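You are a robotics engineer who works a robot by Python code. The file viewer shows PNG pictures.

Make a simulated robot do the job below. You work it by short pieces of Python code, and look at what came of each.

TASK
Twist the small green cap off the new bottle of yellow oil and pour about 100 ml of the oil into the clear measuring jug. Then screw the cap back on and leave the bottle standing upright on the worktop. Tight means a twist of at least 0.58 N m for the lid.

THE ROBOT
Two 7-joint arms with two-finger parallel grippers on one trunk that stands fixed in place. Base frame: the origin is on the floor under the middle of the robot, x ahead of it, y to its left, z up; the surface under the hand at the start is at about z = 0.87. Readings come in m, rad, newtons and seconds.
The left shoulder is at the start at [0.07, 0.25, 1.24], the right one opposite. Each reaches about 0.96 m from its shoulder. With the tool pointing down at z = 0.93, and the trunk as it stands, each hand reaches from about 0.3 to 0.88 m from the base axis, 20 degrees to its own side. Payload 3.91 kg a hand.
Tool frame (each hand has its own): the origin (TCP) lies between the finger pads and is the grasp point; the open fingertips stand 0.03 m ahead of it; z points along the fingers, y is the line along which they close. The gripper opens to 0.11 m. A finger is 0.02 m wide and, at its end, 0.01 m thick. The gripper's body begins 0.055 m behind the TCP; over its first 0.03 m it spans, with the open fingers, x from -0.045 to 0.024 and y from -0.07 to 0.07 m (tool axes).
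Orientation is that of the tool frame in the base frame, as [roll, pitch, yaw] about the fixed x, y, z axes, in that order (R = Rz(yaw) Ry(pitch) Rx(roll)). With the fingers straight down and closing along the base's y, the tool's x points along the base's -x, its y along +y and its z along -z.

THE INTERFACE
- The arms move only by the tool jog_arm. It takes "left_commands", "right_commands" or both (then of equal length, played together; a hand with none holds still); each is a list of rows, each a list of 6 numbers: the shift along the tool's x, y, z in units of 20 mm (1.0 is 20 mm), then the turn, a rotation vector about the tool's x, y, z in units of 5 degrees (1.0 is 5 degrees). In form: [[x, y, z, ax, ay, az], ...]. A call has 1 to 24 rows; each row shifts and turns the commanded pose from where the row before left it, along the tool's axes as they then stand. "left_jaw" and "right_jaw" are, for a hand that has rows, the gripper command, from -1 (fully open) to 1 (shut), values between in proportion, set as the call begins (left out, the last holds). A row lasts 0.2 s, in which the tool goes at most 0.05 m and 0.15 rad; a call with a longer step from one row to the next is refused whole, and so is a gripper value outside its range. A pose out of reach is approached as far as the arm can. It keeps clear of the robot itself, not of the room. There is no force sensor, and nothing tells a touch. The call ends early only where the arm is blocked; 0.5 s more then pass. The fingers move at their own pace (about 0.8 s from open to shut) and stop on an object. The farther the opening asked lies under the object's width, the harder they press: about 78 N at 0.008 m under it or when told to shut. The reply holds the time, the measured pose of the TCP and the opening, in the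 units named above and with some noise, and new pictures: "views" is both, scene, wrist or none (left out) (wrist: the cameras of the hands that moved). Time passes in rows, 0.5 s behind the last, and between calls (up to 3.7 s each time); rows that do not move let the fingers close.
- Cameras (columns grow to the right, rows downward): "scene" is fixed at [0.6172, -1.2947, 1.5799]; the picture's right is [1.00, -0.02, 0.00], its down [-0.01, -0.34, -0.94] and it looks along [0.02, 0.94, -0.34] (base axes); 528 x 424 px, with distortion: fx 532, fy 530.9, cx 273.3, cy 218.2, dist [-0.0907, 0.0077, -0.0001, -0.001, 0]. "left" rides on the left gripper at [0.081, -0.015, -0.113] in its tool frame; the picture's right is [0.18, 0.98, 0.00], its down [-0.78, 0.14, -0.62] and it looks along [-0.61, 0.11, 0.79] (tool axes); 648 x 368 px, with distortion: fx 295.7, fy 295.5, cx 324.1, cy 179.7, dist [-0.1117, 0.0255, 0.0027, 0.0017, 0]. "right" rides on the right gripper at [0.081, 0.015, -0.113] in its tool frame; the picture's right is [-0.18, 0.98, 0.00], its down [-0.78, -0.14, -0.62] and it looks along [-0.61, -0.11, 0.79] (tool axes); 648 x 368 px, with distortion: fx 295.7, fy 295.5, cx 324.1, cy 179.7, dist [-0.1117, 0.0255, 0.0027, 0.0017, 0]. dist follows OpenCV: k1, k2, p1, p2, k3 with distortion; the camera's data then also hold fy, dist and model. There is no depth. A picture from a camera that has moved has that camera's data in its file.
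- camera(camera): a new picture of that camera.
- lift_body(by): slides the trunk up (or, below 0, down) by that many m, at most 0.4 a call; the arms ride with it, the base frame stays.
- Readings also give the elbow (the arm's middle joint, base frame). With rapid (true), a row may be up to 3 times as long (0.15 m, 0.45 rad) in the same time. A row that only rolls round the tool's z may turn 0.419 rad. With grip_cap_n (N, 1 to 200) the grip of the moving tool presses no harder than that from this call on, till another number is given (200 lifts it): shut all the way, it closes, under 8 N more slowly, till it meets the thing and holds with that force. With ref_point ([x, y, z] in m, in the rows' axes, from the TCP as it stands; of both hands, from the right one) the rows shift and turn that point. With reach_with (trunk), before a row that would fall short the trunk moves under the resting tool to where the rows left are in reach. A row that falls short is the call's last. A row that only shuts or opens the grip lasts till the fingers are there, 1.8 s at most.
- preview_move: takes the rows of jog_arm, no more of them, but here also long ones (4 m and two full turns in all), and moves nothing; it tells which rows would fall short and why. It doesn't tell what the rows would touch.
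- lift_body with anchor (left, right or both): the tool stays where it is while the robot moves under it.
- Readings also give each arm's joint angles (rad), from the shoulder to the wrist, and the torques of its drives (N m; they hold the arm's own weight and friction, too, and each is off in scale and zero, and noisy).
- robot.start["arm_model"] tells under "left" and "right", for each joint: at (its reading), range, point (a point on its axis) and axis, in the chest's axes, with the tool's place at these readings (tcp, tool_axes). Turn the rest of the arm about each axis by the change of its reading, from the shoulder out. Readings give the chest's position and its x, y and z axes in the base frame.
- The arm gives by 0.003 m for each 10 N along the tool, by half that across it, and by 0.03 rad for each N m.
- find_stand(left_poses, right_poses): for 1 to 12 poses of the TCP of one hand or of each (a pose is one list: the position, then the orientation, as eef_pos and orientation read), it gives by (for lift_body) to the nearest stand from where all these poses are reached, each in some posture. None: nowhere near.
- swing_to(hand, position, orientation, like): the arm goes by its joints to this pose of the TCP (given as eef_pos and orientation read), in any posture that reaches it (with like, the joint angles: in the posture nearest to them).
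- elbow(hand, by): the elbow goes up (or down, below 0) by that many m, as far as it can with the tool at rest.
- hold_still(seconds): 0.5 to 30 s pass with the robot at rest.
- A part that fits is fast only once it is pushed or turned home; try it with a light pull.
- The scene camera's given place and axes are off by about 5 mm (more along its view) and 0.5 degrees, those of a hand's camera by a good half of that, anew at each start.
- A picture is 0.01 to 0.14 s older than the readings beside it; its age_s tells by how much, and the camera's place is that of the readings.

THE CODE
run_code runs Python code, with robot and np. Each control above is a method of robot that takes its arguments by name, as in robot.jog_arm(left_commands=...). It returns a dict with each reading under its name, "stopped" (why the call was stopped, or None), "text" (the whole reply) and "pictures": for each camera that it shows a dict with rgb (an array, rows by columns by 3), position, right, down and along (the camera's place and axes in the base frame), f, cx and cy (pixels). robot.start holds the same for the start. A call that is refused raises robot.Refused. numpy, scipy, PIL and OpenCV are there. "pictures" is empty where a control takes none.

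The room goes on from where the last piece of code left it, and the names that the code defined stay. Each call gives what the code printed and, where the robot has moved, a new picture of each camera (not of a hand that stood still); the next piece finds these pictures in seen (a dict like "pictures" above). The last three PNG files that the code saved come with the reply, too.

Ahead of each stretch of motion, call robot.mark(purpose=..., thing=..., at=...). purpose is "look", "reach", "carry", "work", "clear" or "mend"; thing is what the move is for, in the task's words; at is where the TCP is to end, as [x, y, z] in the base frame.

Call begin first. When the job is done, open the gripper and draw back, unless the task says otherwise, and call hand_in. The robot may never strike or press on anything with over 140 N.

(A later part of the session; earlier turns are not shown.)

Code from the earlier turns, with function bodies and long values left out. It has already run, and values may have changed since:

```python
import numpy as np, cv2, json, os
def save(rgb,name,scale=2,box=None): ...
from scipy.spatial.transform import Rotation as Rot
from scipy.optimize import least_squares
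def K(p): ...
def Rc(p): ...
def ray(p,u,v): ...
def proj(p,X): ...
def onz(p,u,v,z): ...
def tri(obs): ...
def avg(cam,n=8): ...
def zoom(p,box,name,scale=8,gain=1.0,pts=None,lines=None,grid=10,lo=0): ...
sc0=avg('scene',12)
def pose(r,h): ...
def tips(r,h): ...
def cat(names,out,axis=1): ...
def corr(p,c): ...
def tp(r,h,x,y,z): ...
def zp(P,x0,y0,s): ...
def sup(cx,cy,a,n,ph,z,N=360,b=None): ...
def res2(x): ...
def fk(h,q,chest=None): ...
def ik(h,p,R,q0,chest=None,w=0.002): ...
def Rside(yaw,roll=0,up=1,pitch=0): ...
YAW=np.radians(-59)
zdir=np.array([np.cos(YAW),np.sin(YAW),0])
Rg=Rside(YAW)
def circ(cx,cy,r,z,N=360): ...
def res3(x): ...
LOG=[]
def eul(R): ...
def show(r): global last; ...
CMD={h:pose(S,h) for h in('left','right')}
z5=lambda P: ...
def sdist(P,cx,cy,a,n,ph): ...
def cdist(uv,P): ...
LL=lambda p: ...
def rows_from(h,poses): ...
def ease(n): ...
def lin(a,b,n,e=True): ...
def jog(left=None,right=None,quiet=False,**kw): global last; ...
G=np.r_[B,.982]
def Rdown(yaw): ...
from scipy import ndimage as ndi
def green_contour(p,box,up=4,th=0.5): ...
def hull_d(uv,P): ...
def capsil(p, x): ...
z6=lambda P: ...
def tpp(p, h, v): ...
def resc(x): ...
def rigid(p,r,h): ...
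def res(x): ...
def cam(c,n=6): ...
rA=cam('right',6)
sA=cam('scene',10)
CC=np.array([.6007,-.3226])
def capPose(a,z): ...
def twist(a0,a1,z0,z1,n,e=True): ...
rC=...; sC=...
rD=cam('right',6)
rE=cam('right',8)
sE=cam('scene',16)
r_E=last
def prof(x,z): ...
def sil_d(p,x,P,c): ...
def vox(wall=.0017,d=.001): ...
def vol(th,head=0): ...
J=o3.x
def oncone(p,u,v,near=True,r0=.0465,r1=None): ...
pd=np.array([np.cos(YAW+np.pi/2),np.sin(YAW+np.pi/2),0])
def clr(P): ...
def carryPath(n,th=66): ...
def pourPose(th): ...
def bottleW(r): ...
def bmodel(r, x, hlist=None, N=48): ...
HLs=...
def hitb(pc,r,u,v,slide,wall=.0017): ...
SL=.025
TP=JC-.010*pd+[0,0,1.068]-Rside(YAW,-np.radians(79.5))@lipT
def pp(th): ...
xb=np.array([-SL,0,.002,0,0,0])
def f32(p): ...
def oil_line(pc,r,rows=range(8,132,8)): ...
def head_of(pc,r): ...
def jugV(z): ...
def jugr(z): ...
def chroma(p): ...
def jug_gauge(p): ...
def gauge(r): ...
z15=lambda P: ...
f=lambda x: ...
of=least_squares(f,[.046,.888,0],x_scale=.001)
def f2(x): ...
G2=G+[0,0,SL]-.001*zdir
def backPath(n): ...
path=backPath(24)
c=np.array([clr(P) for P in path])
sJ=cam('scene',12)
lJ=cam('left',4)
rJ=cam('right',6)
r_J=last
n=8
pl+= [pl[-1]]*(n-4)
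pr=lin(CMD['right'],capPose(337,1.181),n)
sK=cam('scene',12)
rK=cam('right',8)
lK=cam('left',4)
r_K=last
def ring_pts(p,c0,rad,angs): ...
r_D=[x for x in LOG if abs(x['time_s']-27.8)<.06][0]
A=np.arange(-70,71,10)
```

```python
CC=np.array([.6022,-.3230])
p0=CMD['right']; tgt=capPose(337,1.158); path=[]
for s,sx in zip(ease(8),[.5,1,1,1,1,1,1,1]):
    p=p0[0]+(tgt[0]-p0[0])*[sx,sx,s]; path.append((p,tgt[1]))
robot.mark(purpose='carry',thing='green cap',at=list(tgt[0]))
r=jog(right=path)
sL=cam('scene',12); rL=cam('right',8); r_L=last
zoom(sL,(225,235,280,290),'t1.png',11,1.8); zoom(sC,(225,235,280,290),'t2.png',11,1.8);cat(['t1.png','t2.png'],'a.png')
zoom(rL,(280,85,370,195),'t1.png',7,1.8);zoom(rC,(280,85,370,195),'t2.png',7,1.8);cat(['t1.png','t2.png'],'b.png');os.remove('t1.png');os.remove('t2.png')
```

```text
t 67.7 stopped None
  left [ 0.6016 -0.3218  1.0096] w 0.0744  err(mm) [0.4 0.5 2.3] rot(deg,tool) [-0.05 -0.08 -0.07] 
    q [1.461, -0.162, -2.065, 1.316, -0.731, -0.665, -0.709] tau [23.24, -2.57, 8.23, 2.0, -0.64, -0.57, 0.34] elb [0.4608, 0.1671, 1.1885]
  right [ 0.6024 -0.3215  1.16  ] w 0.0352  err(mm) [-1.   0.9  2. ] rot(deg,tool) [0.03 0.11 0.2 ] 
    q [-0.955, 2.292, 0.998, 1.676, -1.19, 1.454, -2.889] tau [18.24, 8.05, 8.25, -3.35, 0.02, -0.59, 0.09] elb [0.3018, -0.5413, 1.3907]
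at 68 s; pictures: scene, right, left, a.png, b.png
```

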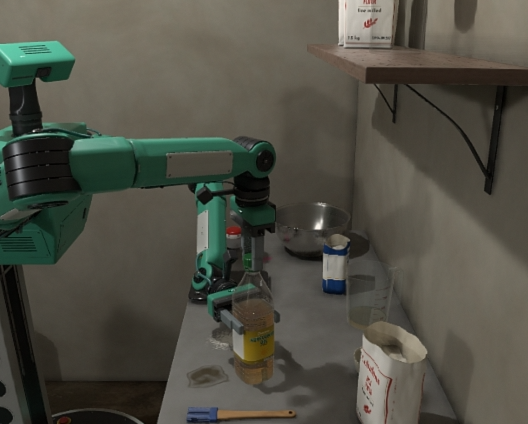

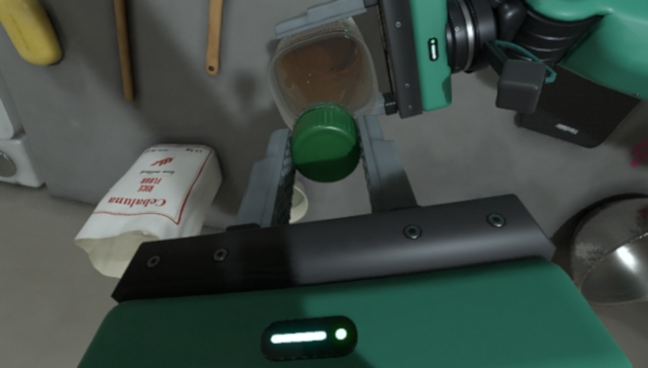

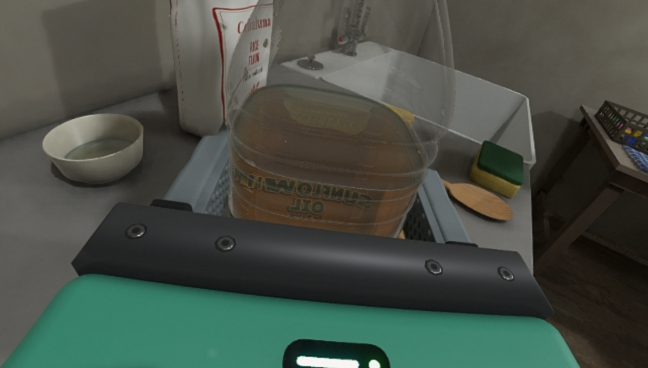

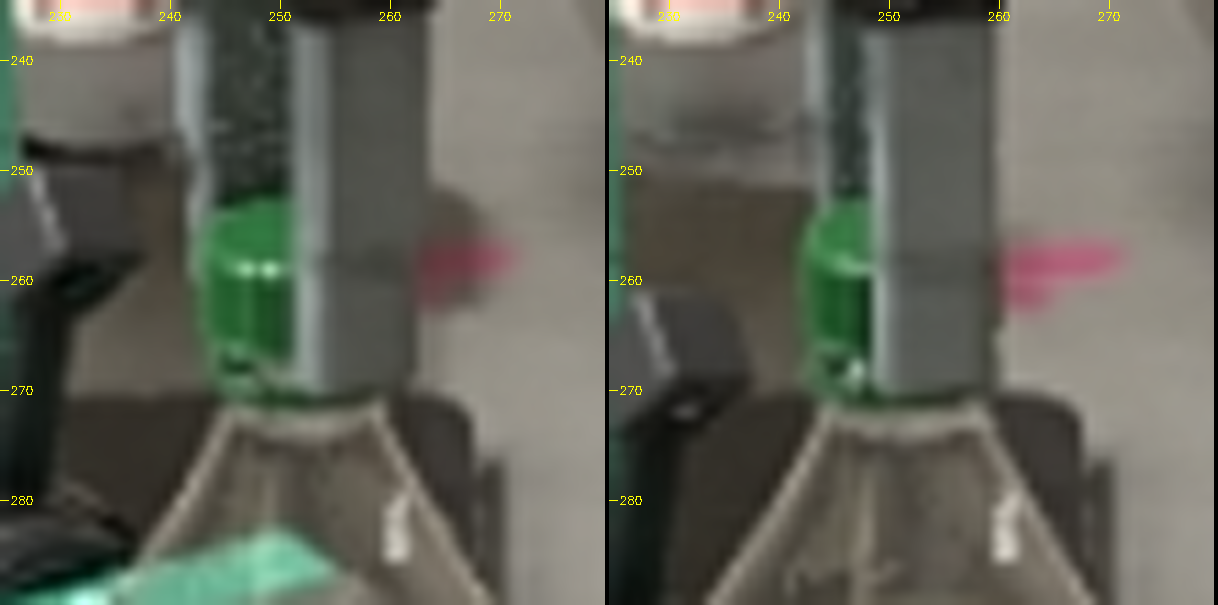

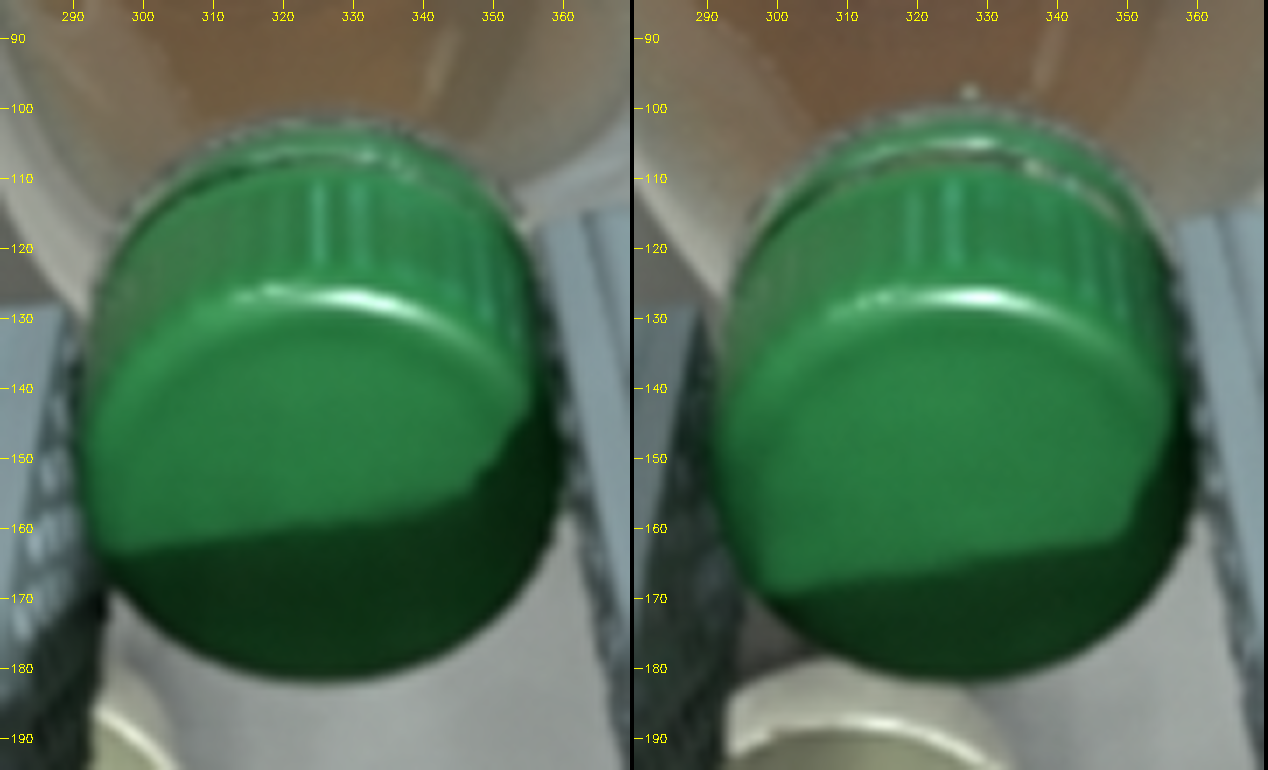

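```python
CC=np.array([.6019,-.3228])
zt=lambda a:1.1548+(1.1580-1.1548)*max(a,0)/337
robot.mark(purpose='work',thing='green cap',at=list(capPose(0,zt(0))[0]))
path=twist(337,85,zt(337),zt(85),22)
r=jog(right=path,rapid=True)
def tq(r):
    p,R=pose(r,'right'); e=np.degrees(Rot.from_matrix(CMD['right'][1].T@R).as_rotvec())[2]
    print('t %.1f a %.0f tau7 %.2f lag %.2f z %.4f q7 %.3f w %.4f  leftw %.4f'%(r['time_s'],ang,r['right_joint torques'][6],e,p[2],r['right_joint angles'][6],r['right_gripper_width'],r['left_gripper_width'])); return r['right_joint torques'][6]-.07
ang=85; T=tq(r)
while T<.3 and ang>0 and last['right_joint angles'][6]<2.82:
    a1=ang-8; r=jog(right=[capPose(ang-4,zt(ang-4)),capPose(a1,zt(a1))],quiet=True); ang=a1; T=tq(r)
show(r)
sM=cam('scene',12); rM=cam('right',8); lM=cam('left',4); r_M=last
zoom(sM,(225,235,280,290),'t1.png',11,1.8); zoom(sA,(225,235,280,290),'t2.png',11,1.8);cat(['t1.png','t2.png'],'a.png')
zoom(rM,(280,85,370,195),'t1.png',7,1.8);zoom(rA,(280,85,370,195),'t2.png',7,1.8);cat(['t1.png','t2.png'],'b.png');os.remove('t1.png');os.remove('t2.png')
```

```text
t 72.6 stopped None
  left [ 0.6011 -0.3216  1.0095] w 0.0743  err(mm) [-0.1  0.7  2.2] rot(deg,tool) [-0.45 -0.15 -0.04] 
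    q [1.456, -0.162, -2.065, 1.312, -0.749, -0.661, -0.7] tau [24.4, -2.8, 9.06, 1.53, -0.33, -0.77, 0.17] elb [0.4608, 0.1671, 1.1885]
  right [ 0.6006 -0.3227  1.1559] w 0.0352  err(mm) [-0.4 -0.8  0.3] rot(deg,tool) [-0.32  0.17  0.08] 
    q [-0.773, 2.407, 0.691, 1.686, -1.025, 1.278, 1.428] tau [17.84, 7.62, 7.37, -3.33, 0.4, -0.43, 0.29] elb [0.2939, -0.5093, 1.4455]
t 72.6 a 85 tau7 0.29 lag 0.08 z 1.1559 q7 1.428 w 0.0352  leftw 0.0743
t 73.2 a 77 tau7 0.46 lag -0.41 z 1.1558 q7 1.548 w 0.0352  leftw 0.0743
t 73.2 stopped None
  left [ 0.6011 -0.3218  1.0097] w 0.0743  err(mm) [-0.1  0.5  2.4] rot(deg,tool) [-0.56 -0.1  -0.01] 
    q [1.454, -0.161, -2.065, 1.312, -0.752, -0.658, -0.698] tau [24.49, -2.58, 8.18, 1.72, -0.24, -0.8, 0.27] elb [0.4608, 0.1671, 1.1885]
  right [ 0.6004 -0.3227  1.1558] w 0.0352  err(mm) [-0.8 -1.   0.3] rot(deg,tool) [-0.21  0.12 -0.41] 
    q [-0.759, 2.419, 0.667, 1.686, -1.007, 1.262, 1.548] tau [17.6, 8.22, 7.27, -4.14, 0.73, -0.47, 0.46] elb [0.2947, -0.505, 1.4527]
at 73 s; pictures: scene, right, left, a.png, b.png
```

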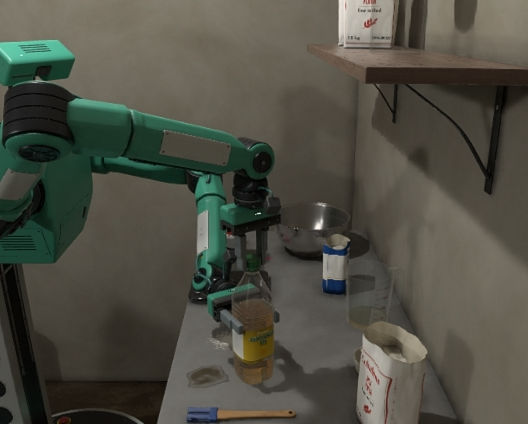

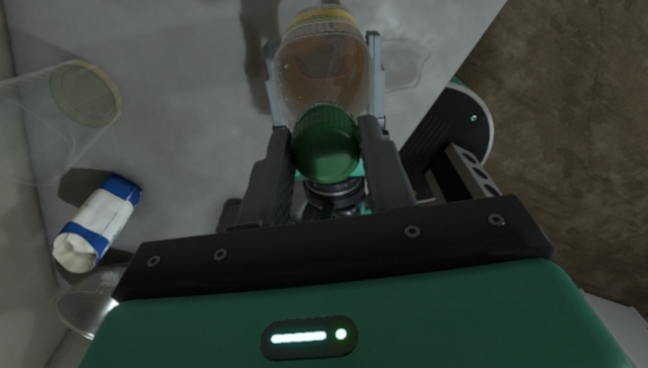

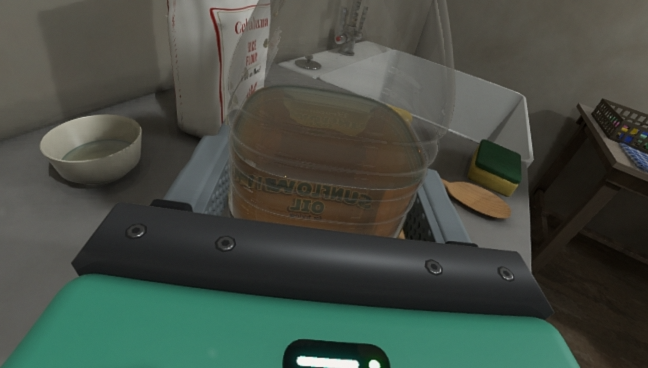

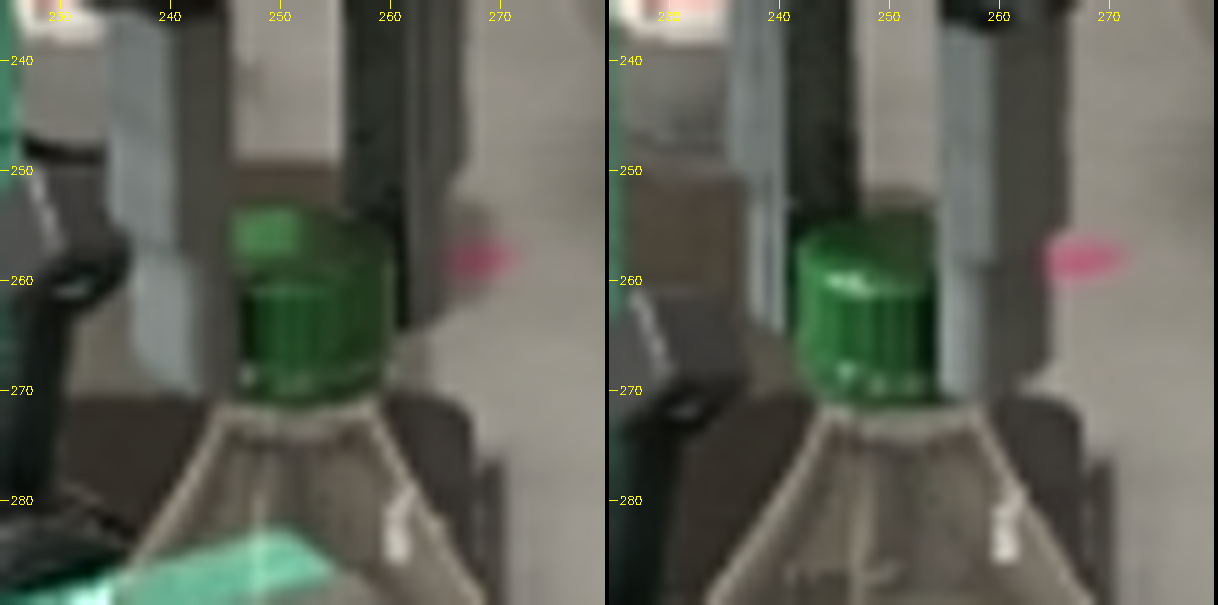

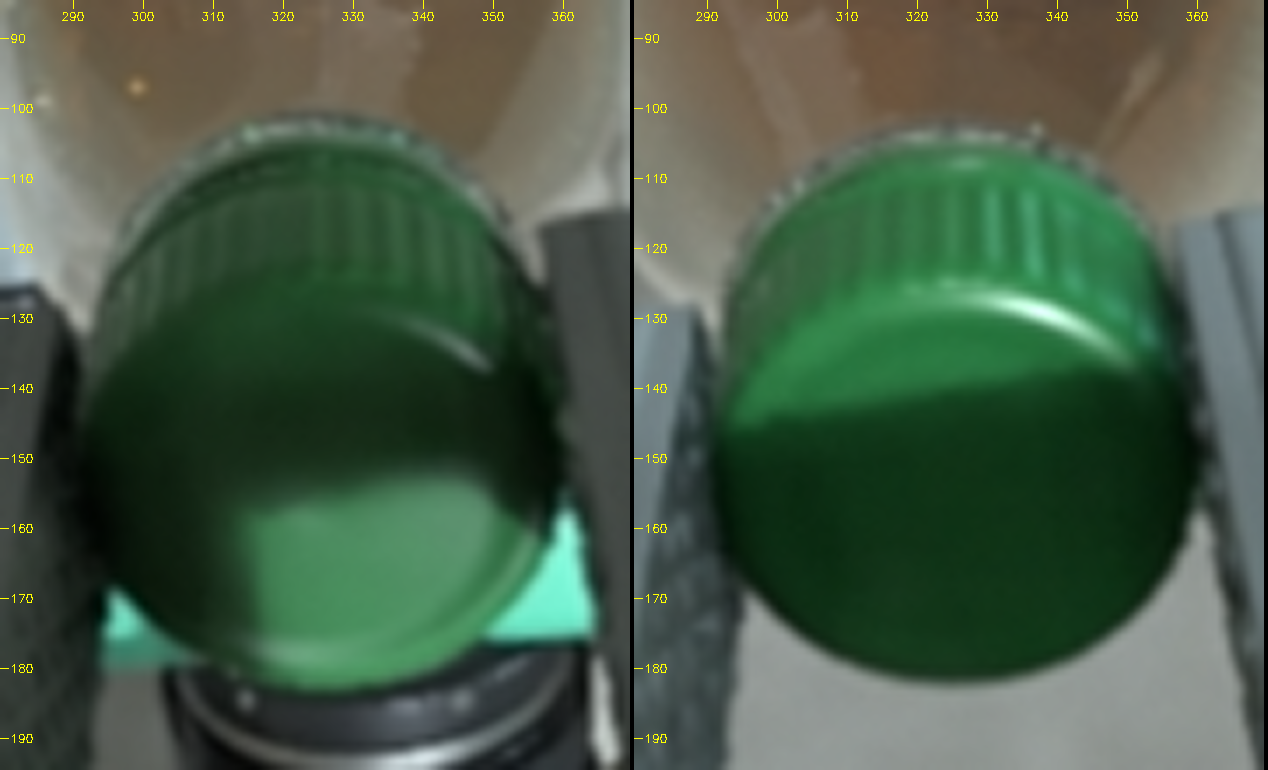

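```python
robot.mark(purpose='work',thing='green cap',at=list(capPose(50,zt(50))[0]))
hist=[T]
while T<.88 and ang>25:
    st=9 if T<.6 else 6
    a1=ang-st; r=jog(right=[capPose(ang-st/2,zt(ang-st/2)),capPose(a1,zt(a1))],quiet=True); ang=a1; T=tq(r); hist.append(T)
    if len(hist)>3 and hist[-1]<hist[-3]+.03: break
show(r)
sN=cam('scene',12); rN=cam('right',8); lN=cam('left',4); r_N=last
zoom(rM,(280,85,370,195),'t1.png',7,2.5);zoom(rN,(280,85,370,195),'t2.png',7,2.5);cat(['t1.png','t2.png'],'b.png')
zoom(lK,(220,120,440,240),'t1.png',3.5,1.8,grid=20);zoom(lN,(220,120,440,240),'t2.png',3.5,1.8,grid=20);cat(['t1.png','t2.png'],'a.png');os.remove('t1.png');os.remove('t2.png')
```

```text
t 74.1 a 68 tau7 0.61 lag -0.76 z 1.1557 q7 1.688 w 0.0352  leftw 0.0743
t 74.9 a 59 tau7 1.84 lag -3.17 z 1.1562 q7 1.826 w 0.0352  leftw 0.0743
t 74.9 stopped None
  left [ 0.5998 -0.3217  1.0083] w 0.0743  err(mm) [-1.4  0.6  1. ] rot(deg,tool) [-2.97 -0.03 -0.16] 
    q [1.447, -0.15, -2.058, 1.304, -0.831, -0.62, -0.641] tau [23.85, -2.28, 8.87, 0.98, 0.17, -1.45, 0.09] elb [0.4589, 0.1723, 1.1813]
  right [ 0.5997 -0.3199  1.1562] w 0.0352  err(mm) [-1.8  1.7  0.8] rot(deg,tool) [-0.31  0.3  -3.17] 
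    q [-0.768, 2.414, 0.681, 1.689, -1.019, 1.271, 1.826] tau [17.39, 7.74, 7.18, -5.35, 0.84, -0.94, 1.84] elb [0.294, -0.5048, 1.449]
at 75 s; pictures: scene, right, left, b.png, a.png
```

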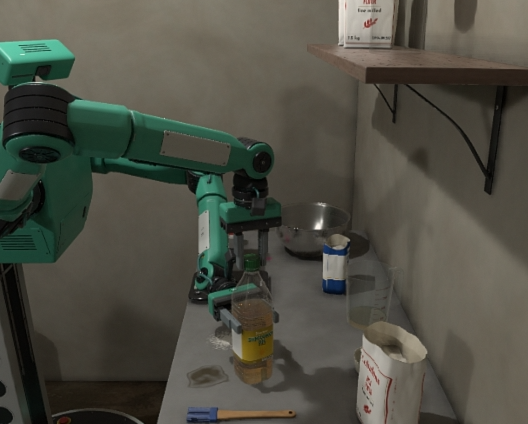

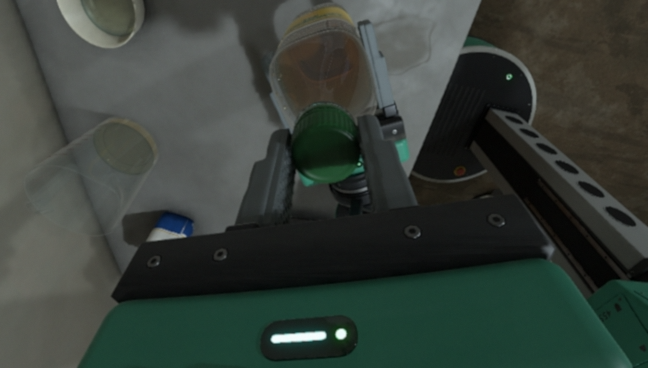

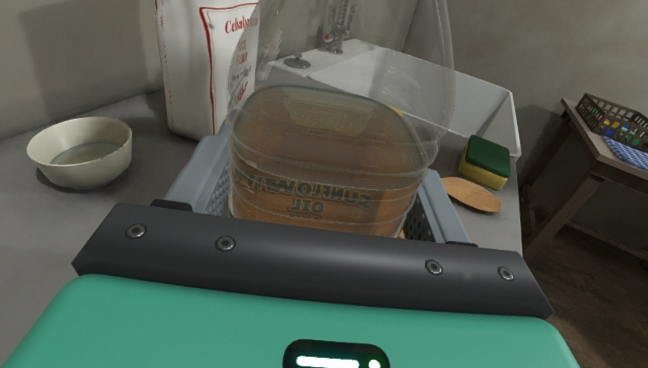

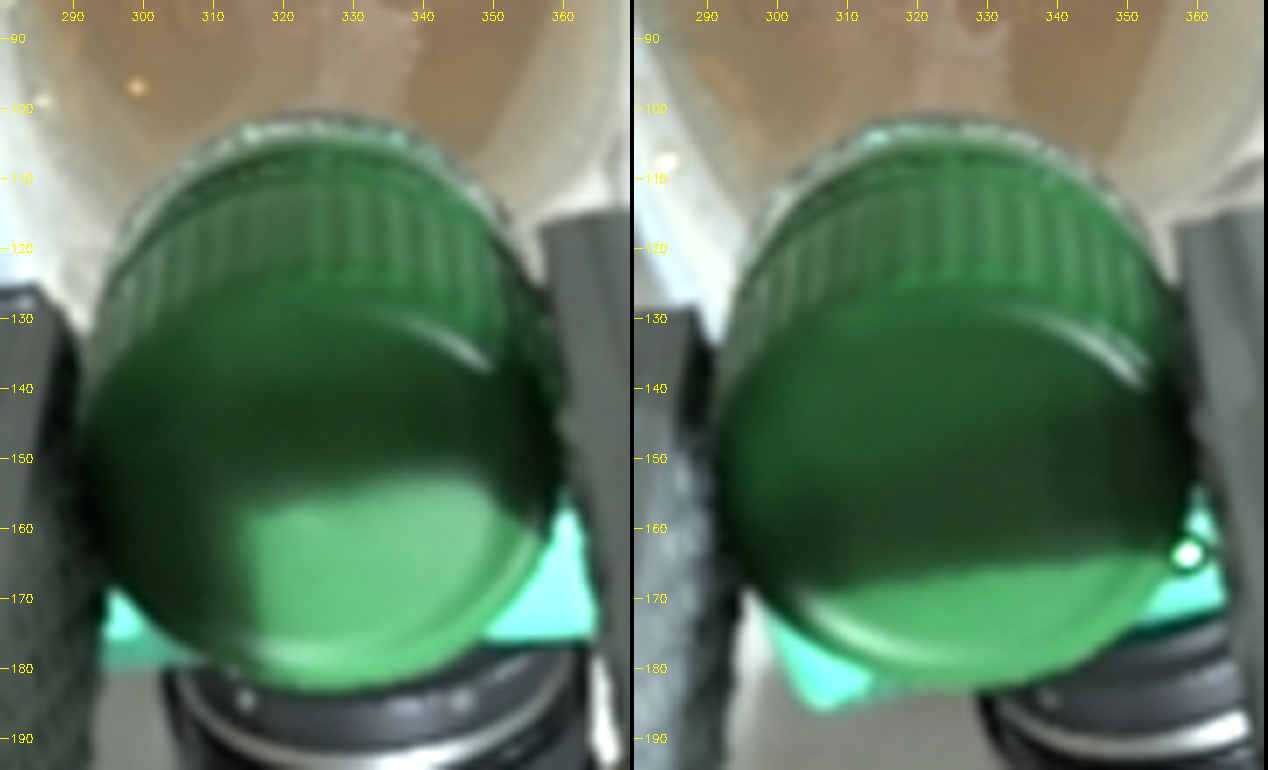

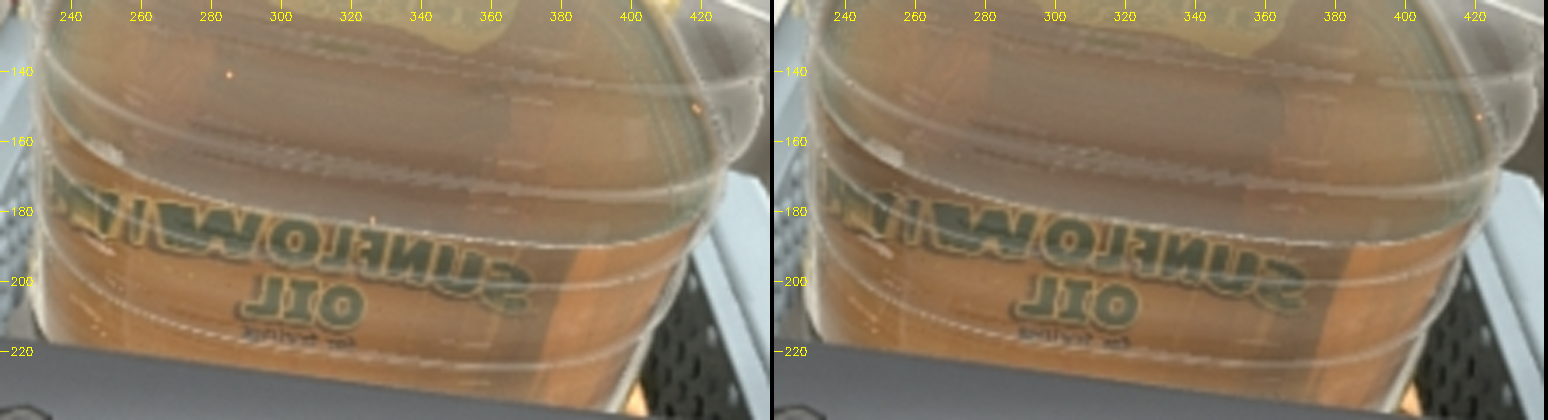

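```python
p0,R0=CMD['right']; pe=np.array([.545,-.375,1.275])
robot.mark(purpose='clear',thing='green cap',at=list(pe))
P1=p0+[0,0,.09]; P2=pe+[.02,.02,0]
path=[(p0,R0)]*2+[((1-s)**3*p0+3*(1-s)**2*s*P1+3*(1-s)*s*s*P2+s**3*pe,R0) for s in ease(10)]
r=jog(right=path,right_jaw=-1)
p0,R0=CMD['left']; pe=p0-.15*zdir+[0,0,.02]
robot.mark(purpose='clear',thing='bottle of oil',at=list(pe))
path=[(p0+[0,0,.001],R0)]*3+lin((p0+[0,0,.001],R0),(pe,R0),10)
r=jog(left=path,left_jaw=-1)
sO=cam('scene',16); lO=cam('left',6); rO=cam('right',6)
zoom(sO,(170,215,440,424),'t1.png',3.4,1.7,grid=20);zoom(sc0,(170,215,440,424),'t2.png',3.4,1.7,grid=20);cat(['t1.png','t2.png'],'a.png')
zoom(sO,(230,245,275,285),'t1.png',14,1.8); zoom(sc0,(230,245,275,285),'t2.png',14,1.8);cat(['t1.png','t2.png'],'b.png');os.remove('t1.png');os.remove('t2.png')
zoom(sO,(335,280,400,340),'c.png',15,3.2,lo=45,grid=5,lines=[proj(sO,circ(J[0]+of.x[2],J[1],of.x[0],of.x[1],60))])
```

```text
t 78.0 stopped None
  left [ 0.6009 -0.3219  1.0086] w 0.0743  err(mm) [-0.3  0.4  1.3] rot(deg,tool) [ 0.02 -0.31  0.13] 
    q [1.457, -0.164, -2.068, 1.314, -0.731, -0.667, -0.714] tau [22.1, -3.78, 8.91, 1.75, -0.36, -0.66, 0.37] elb [0.4575, 0.1683, 1.1858]
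  right [ 0.5454 -0.3751  1.2746] w 0.1099  err(mm) [ 0.4 -0.1 -0.4] rot(deg,tool) [ 0.03 -0.29  0.09] 
    q [-0.501, 2.274, 0.682, 1.71, -0.965, 1.538, 1.806] tau [15.45, 12.1, 8.07, -5.09, 0.02, 0.07, 0.08] elb [0.2113, -0.5451, 1.4671]
t 81.1 stopped None
  left [ 0.5242 -0.1933  1.0268] w 0.1095  err(mm) [ 0.3  0.5 -0.5] rot(deg,tool) [ 0.01  0.   -0.05] 
    q [1.55, 0.129, -2.131, 1.848, -0.698, -0.89, -0.855] tau [22.51, -0.86, 8.37, 2.24, -0.7, -1.02, 0.1] elb [0.4683, 0.284, 1.2223]
  right [ 0.5457 -0.3752  1.2743] w 0.1099  err(mm) [ 0.7 -0.2 -0.7] rot(deg,tool) [ 0.03 -0.29  0.09] 
    q [-0.501, 2.274, 0.682, 1.707, -0.963, 1.539, 1.805] tau [15.6, 11.6, 8.08, -5.04, 0.06, -0.02, 0.11] elb [0.2139, -0.546, 1.4681]
at 81 s; pictures: scene, right, left, a.png, b.png, c.png
```

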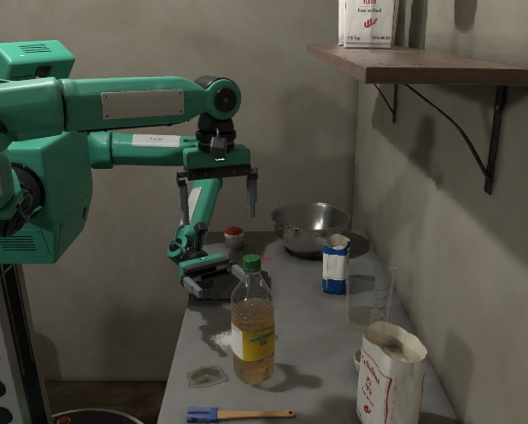

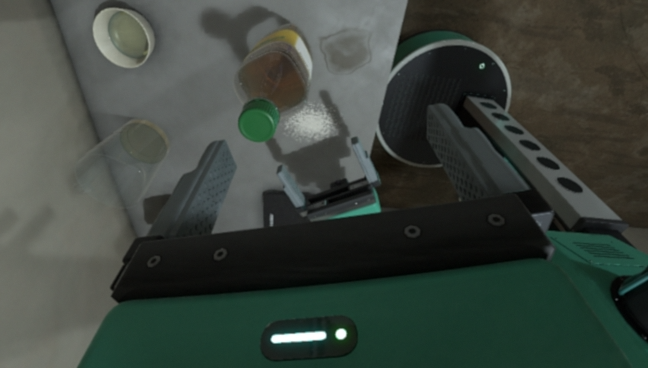

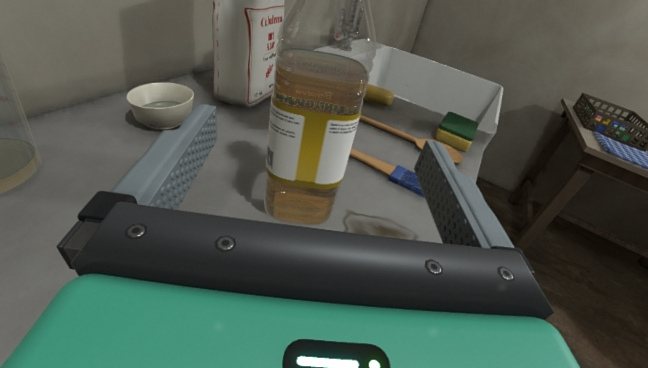

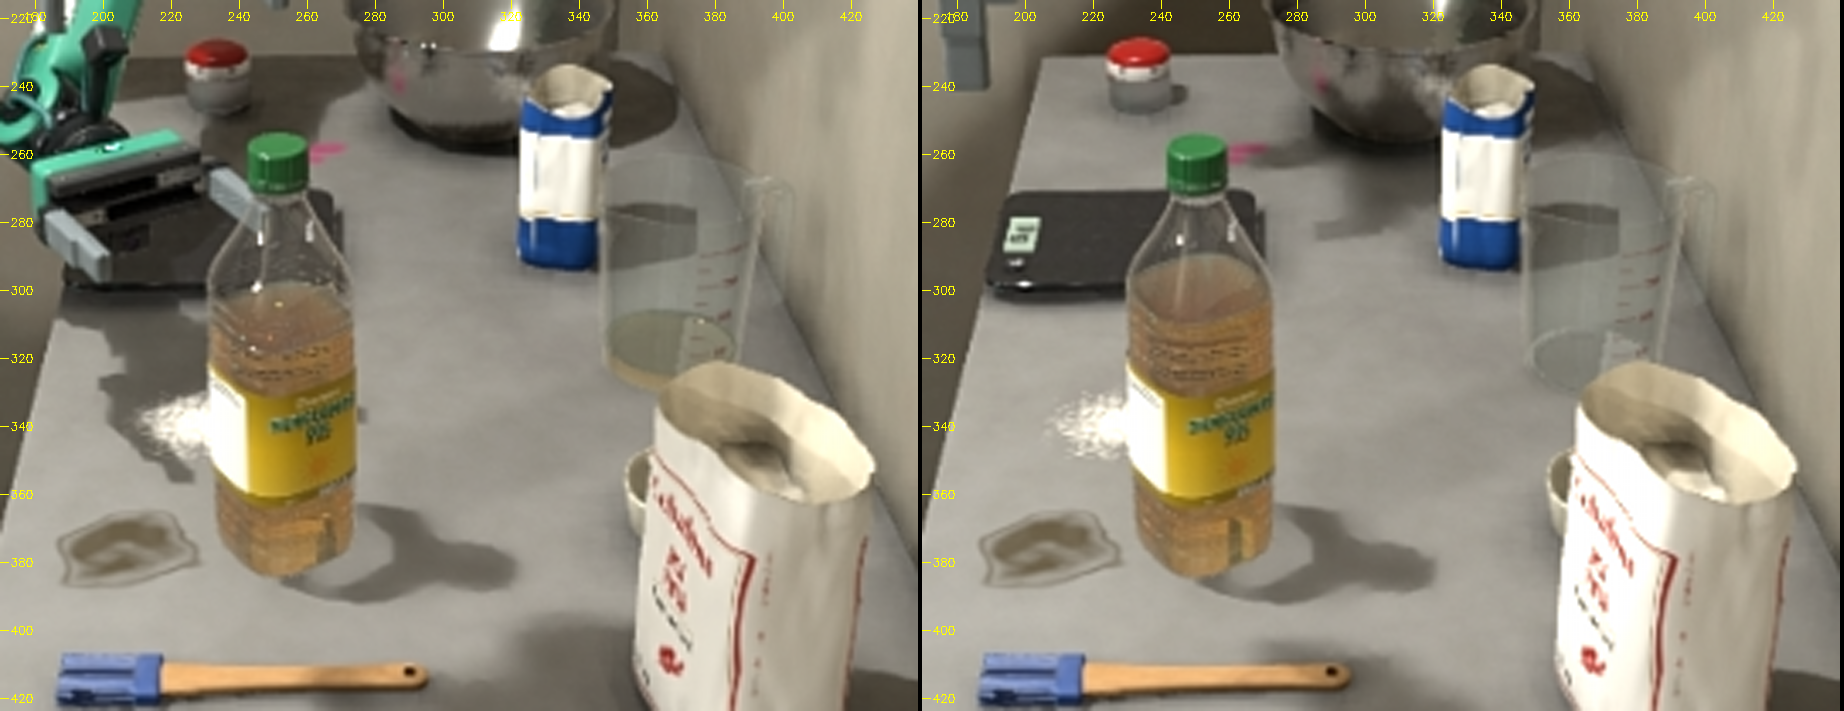

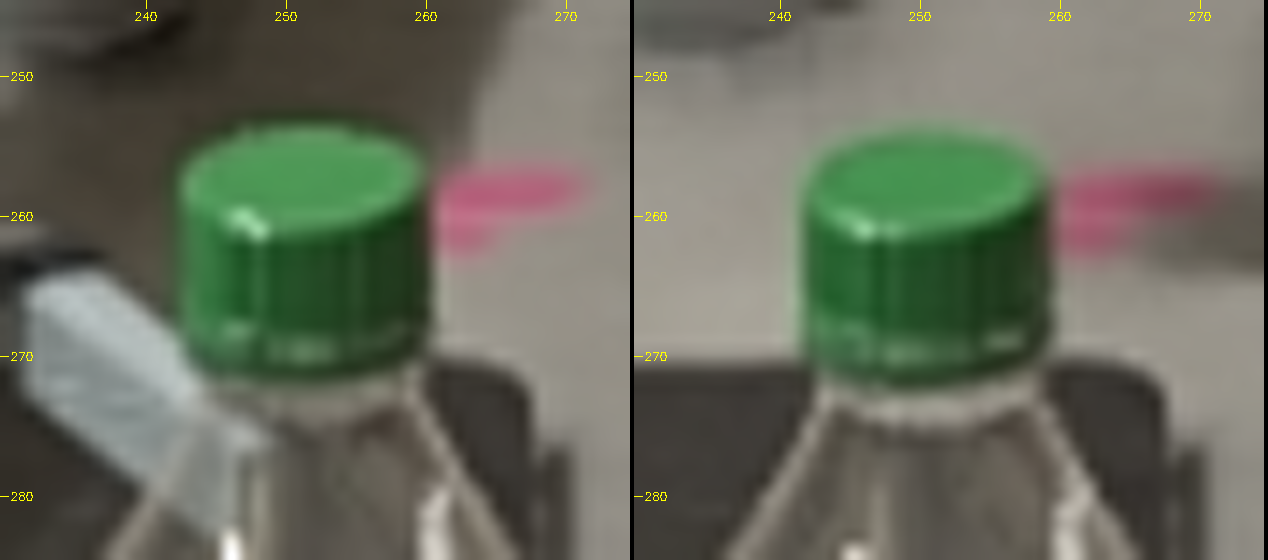

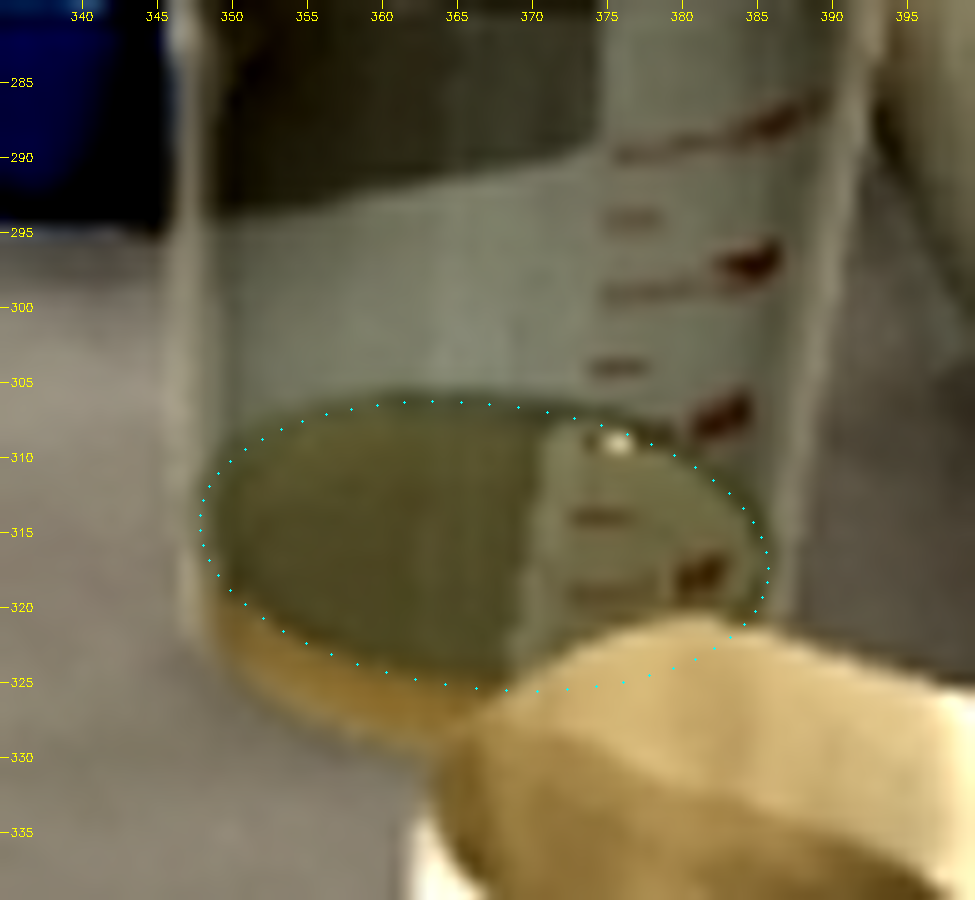

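Request:
hand_in()

```text
Handed in.
```

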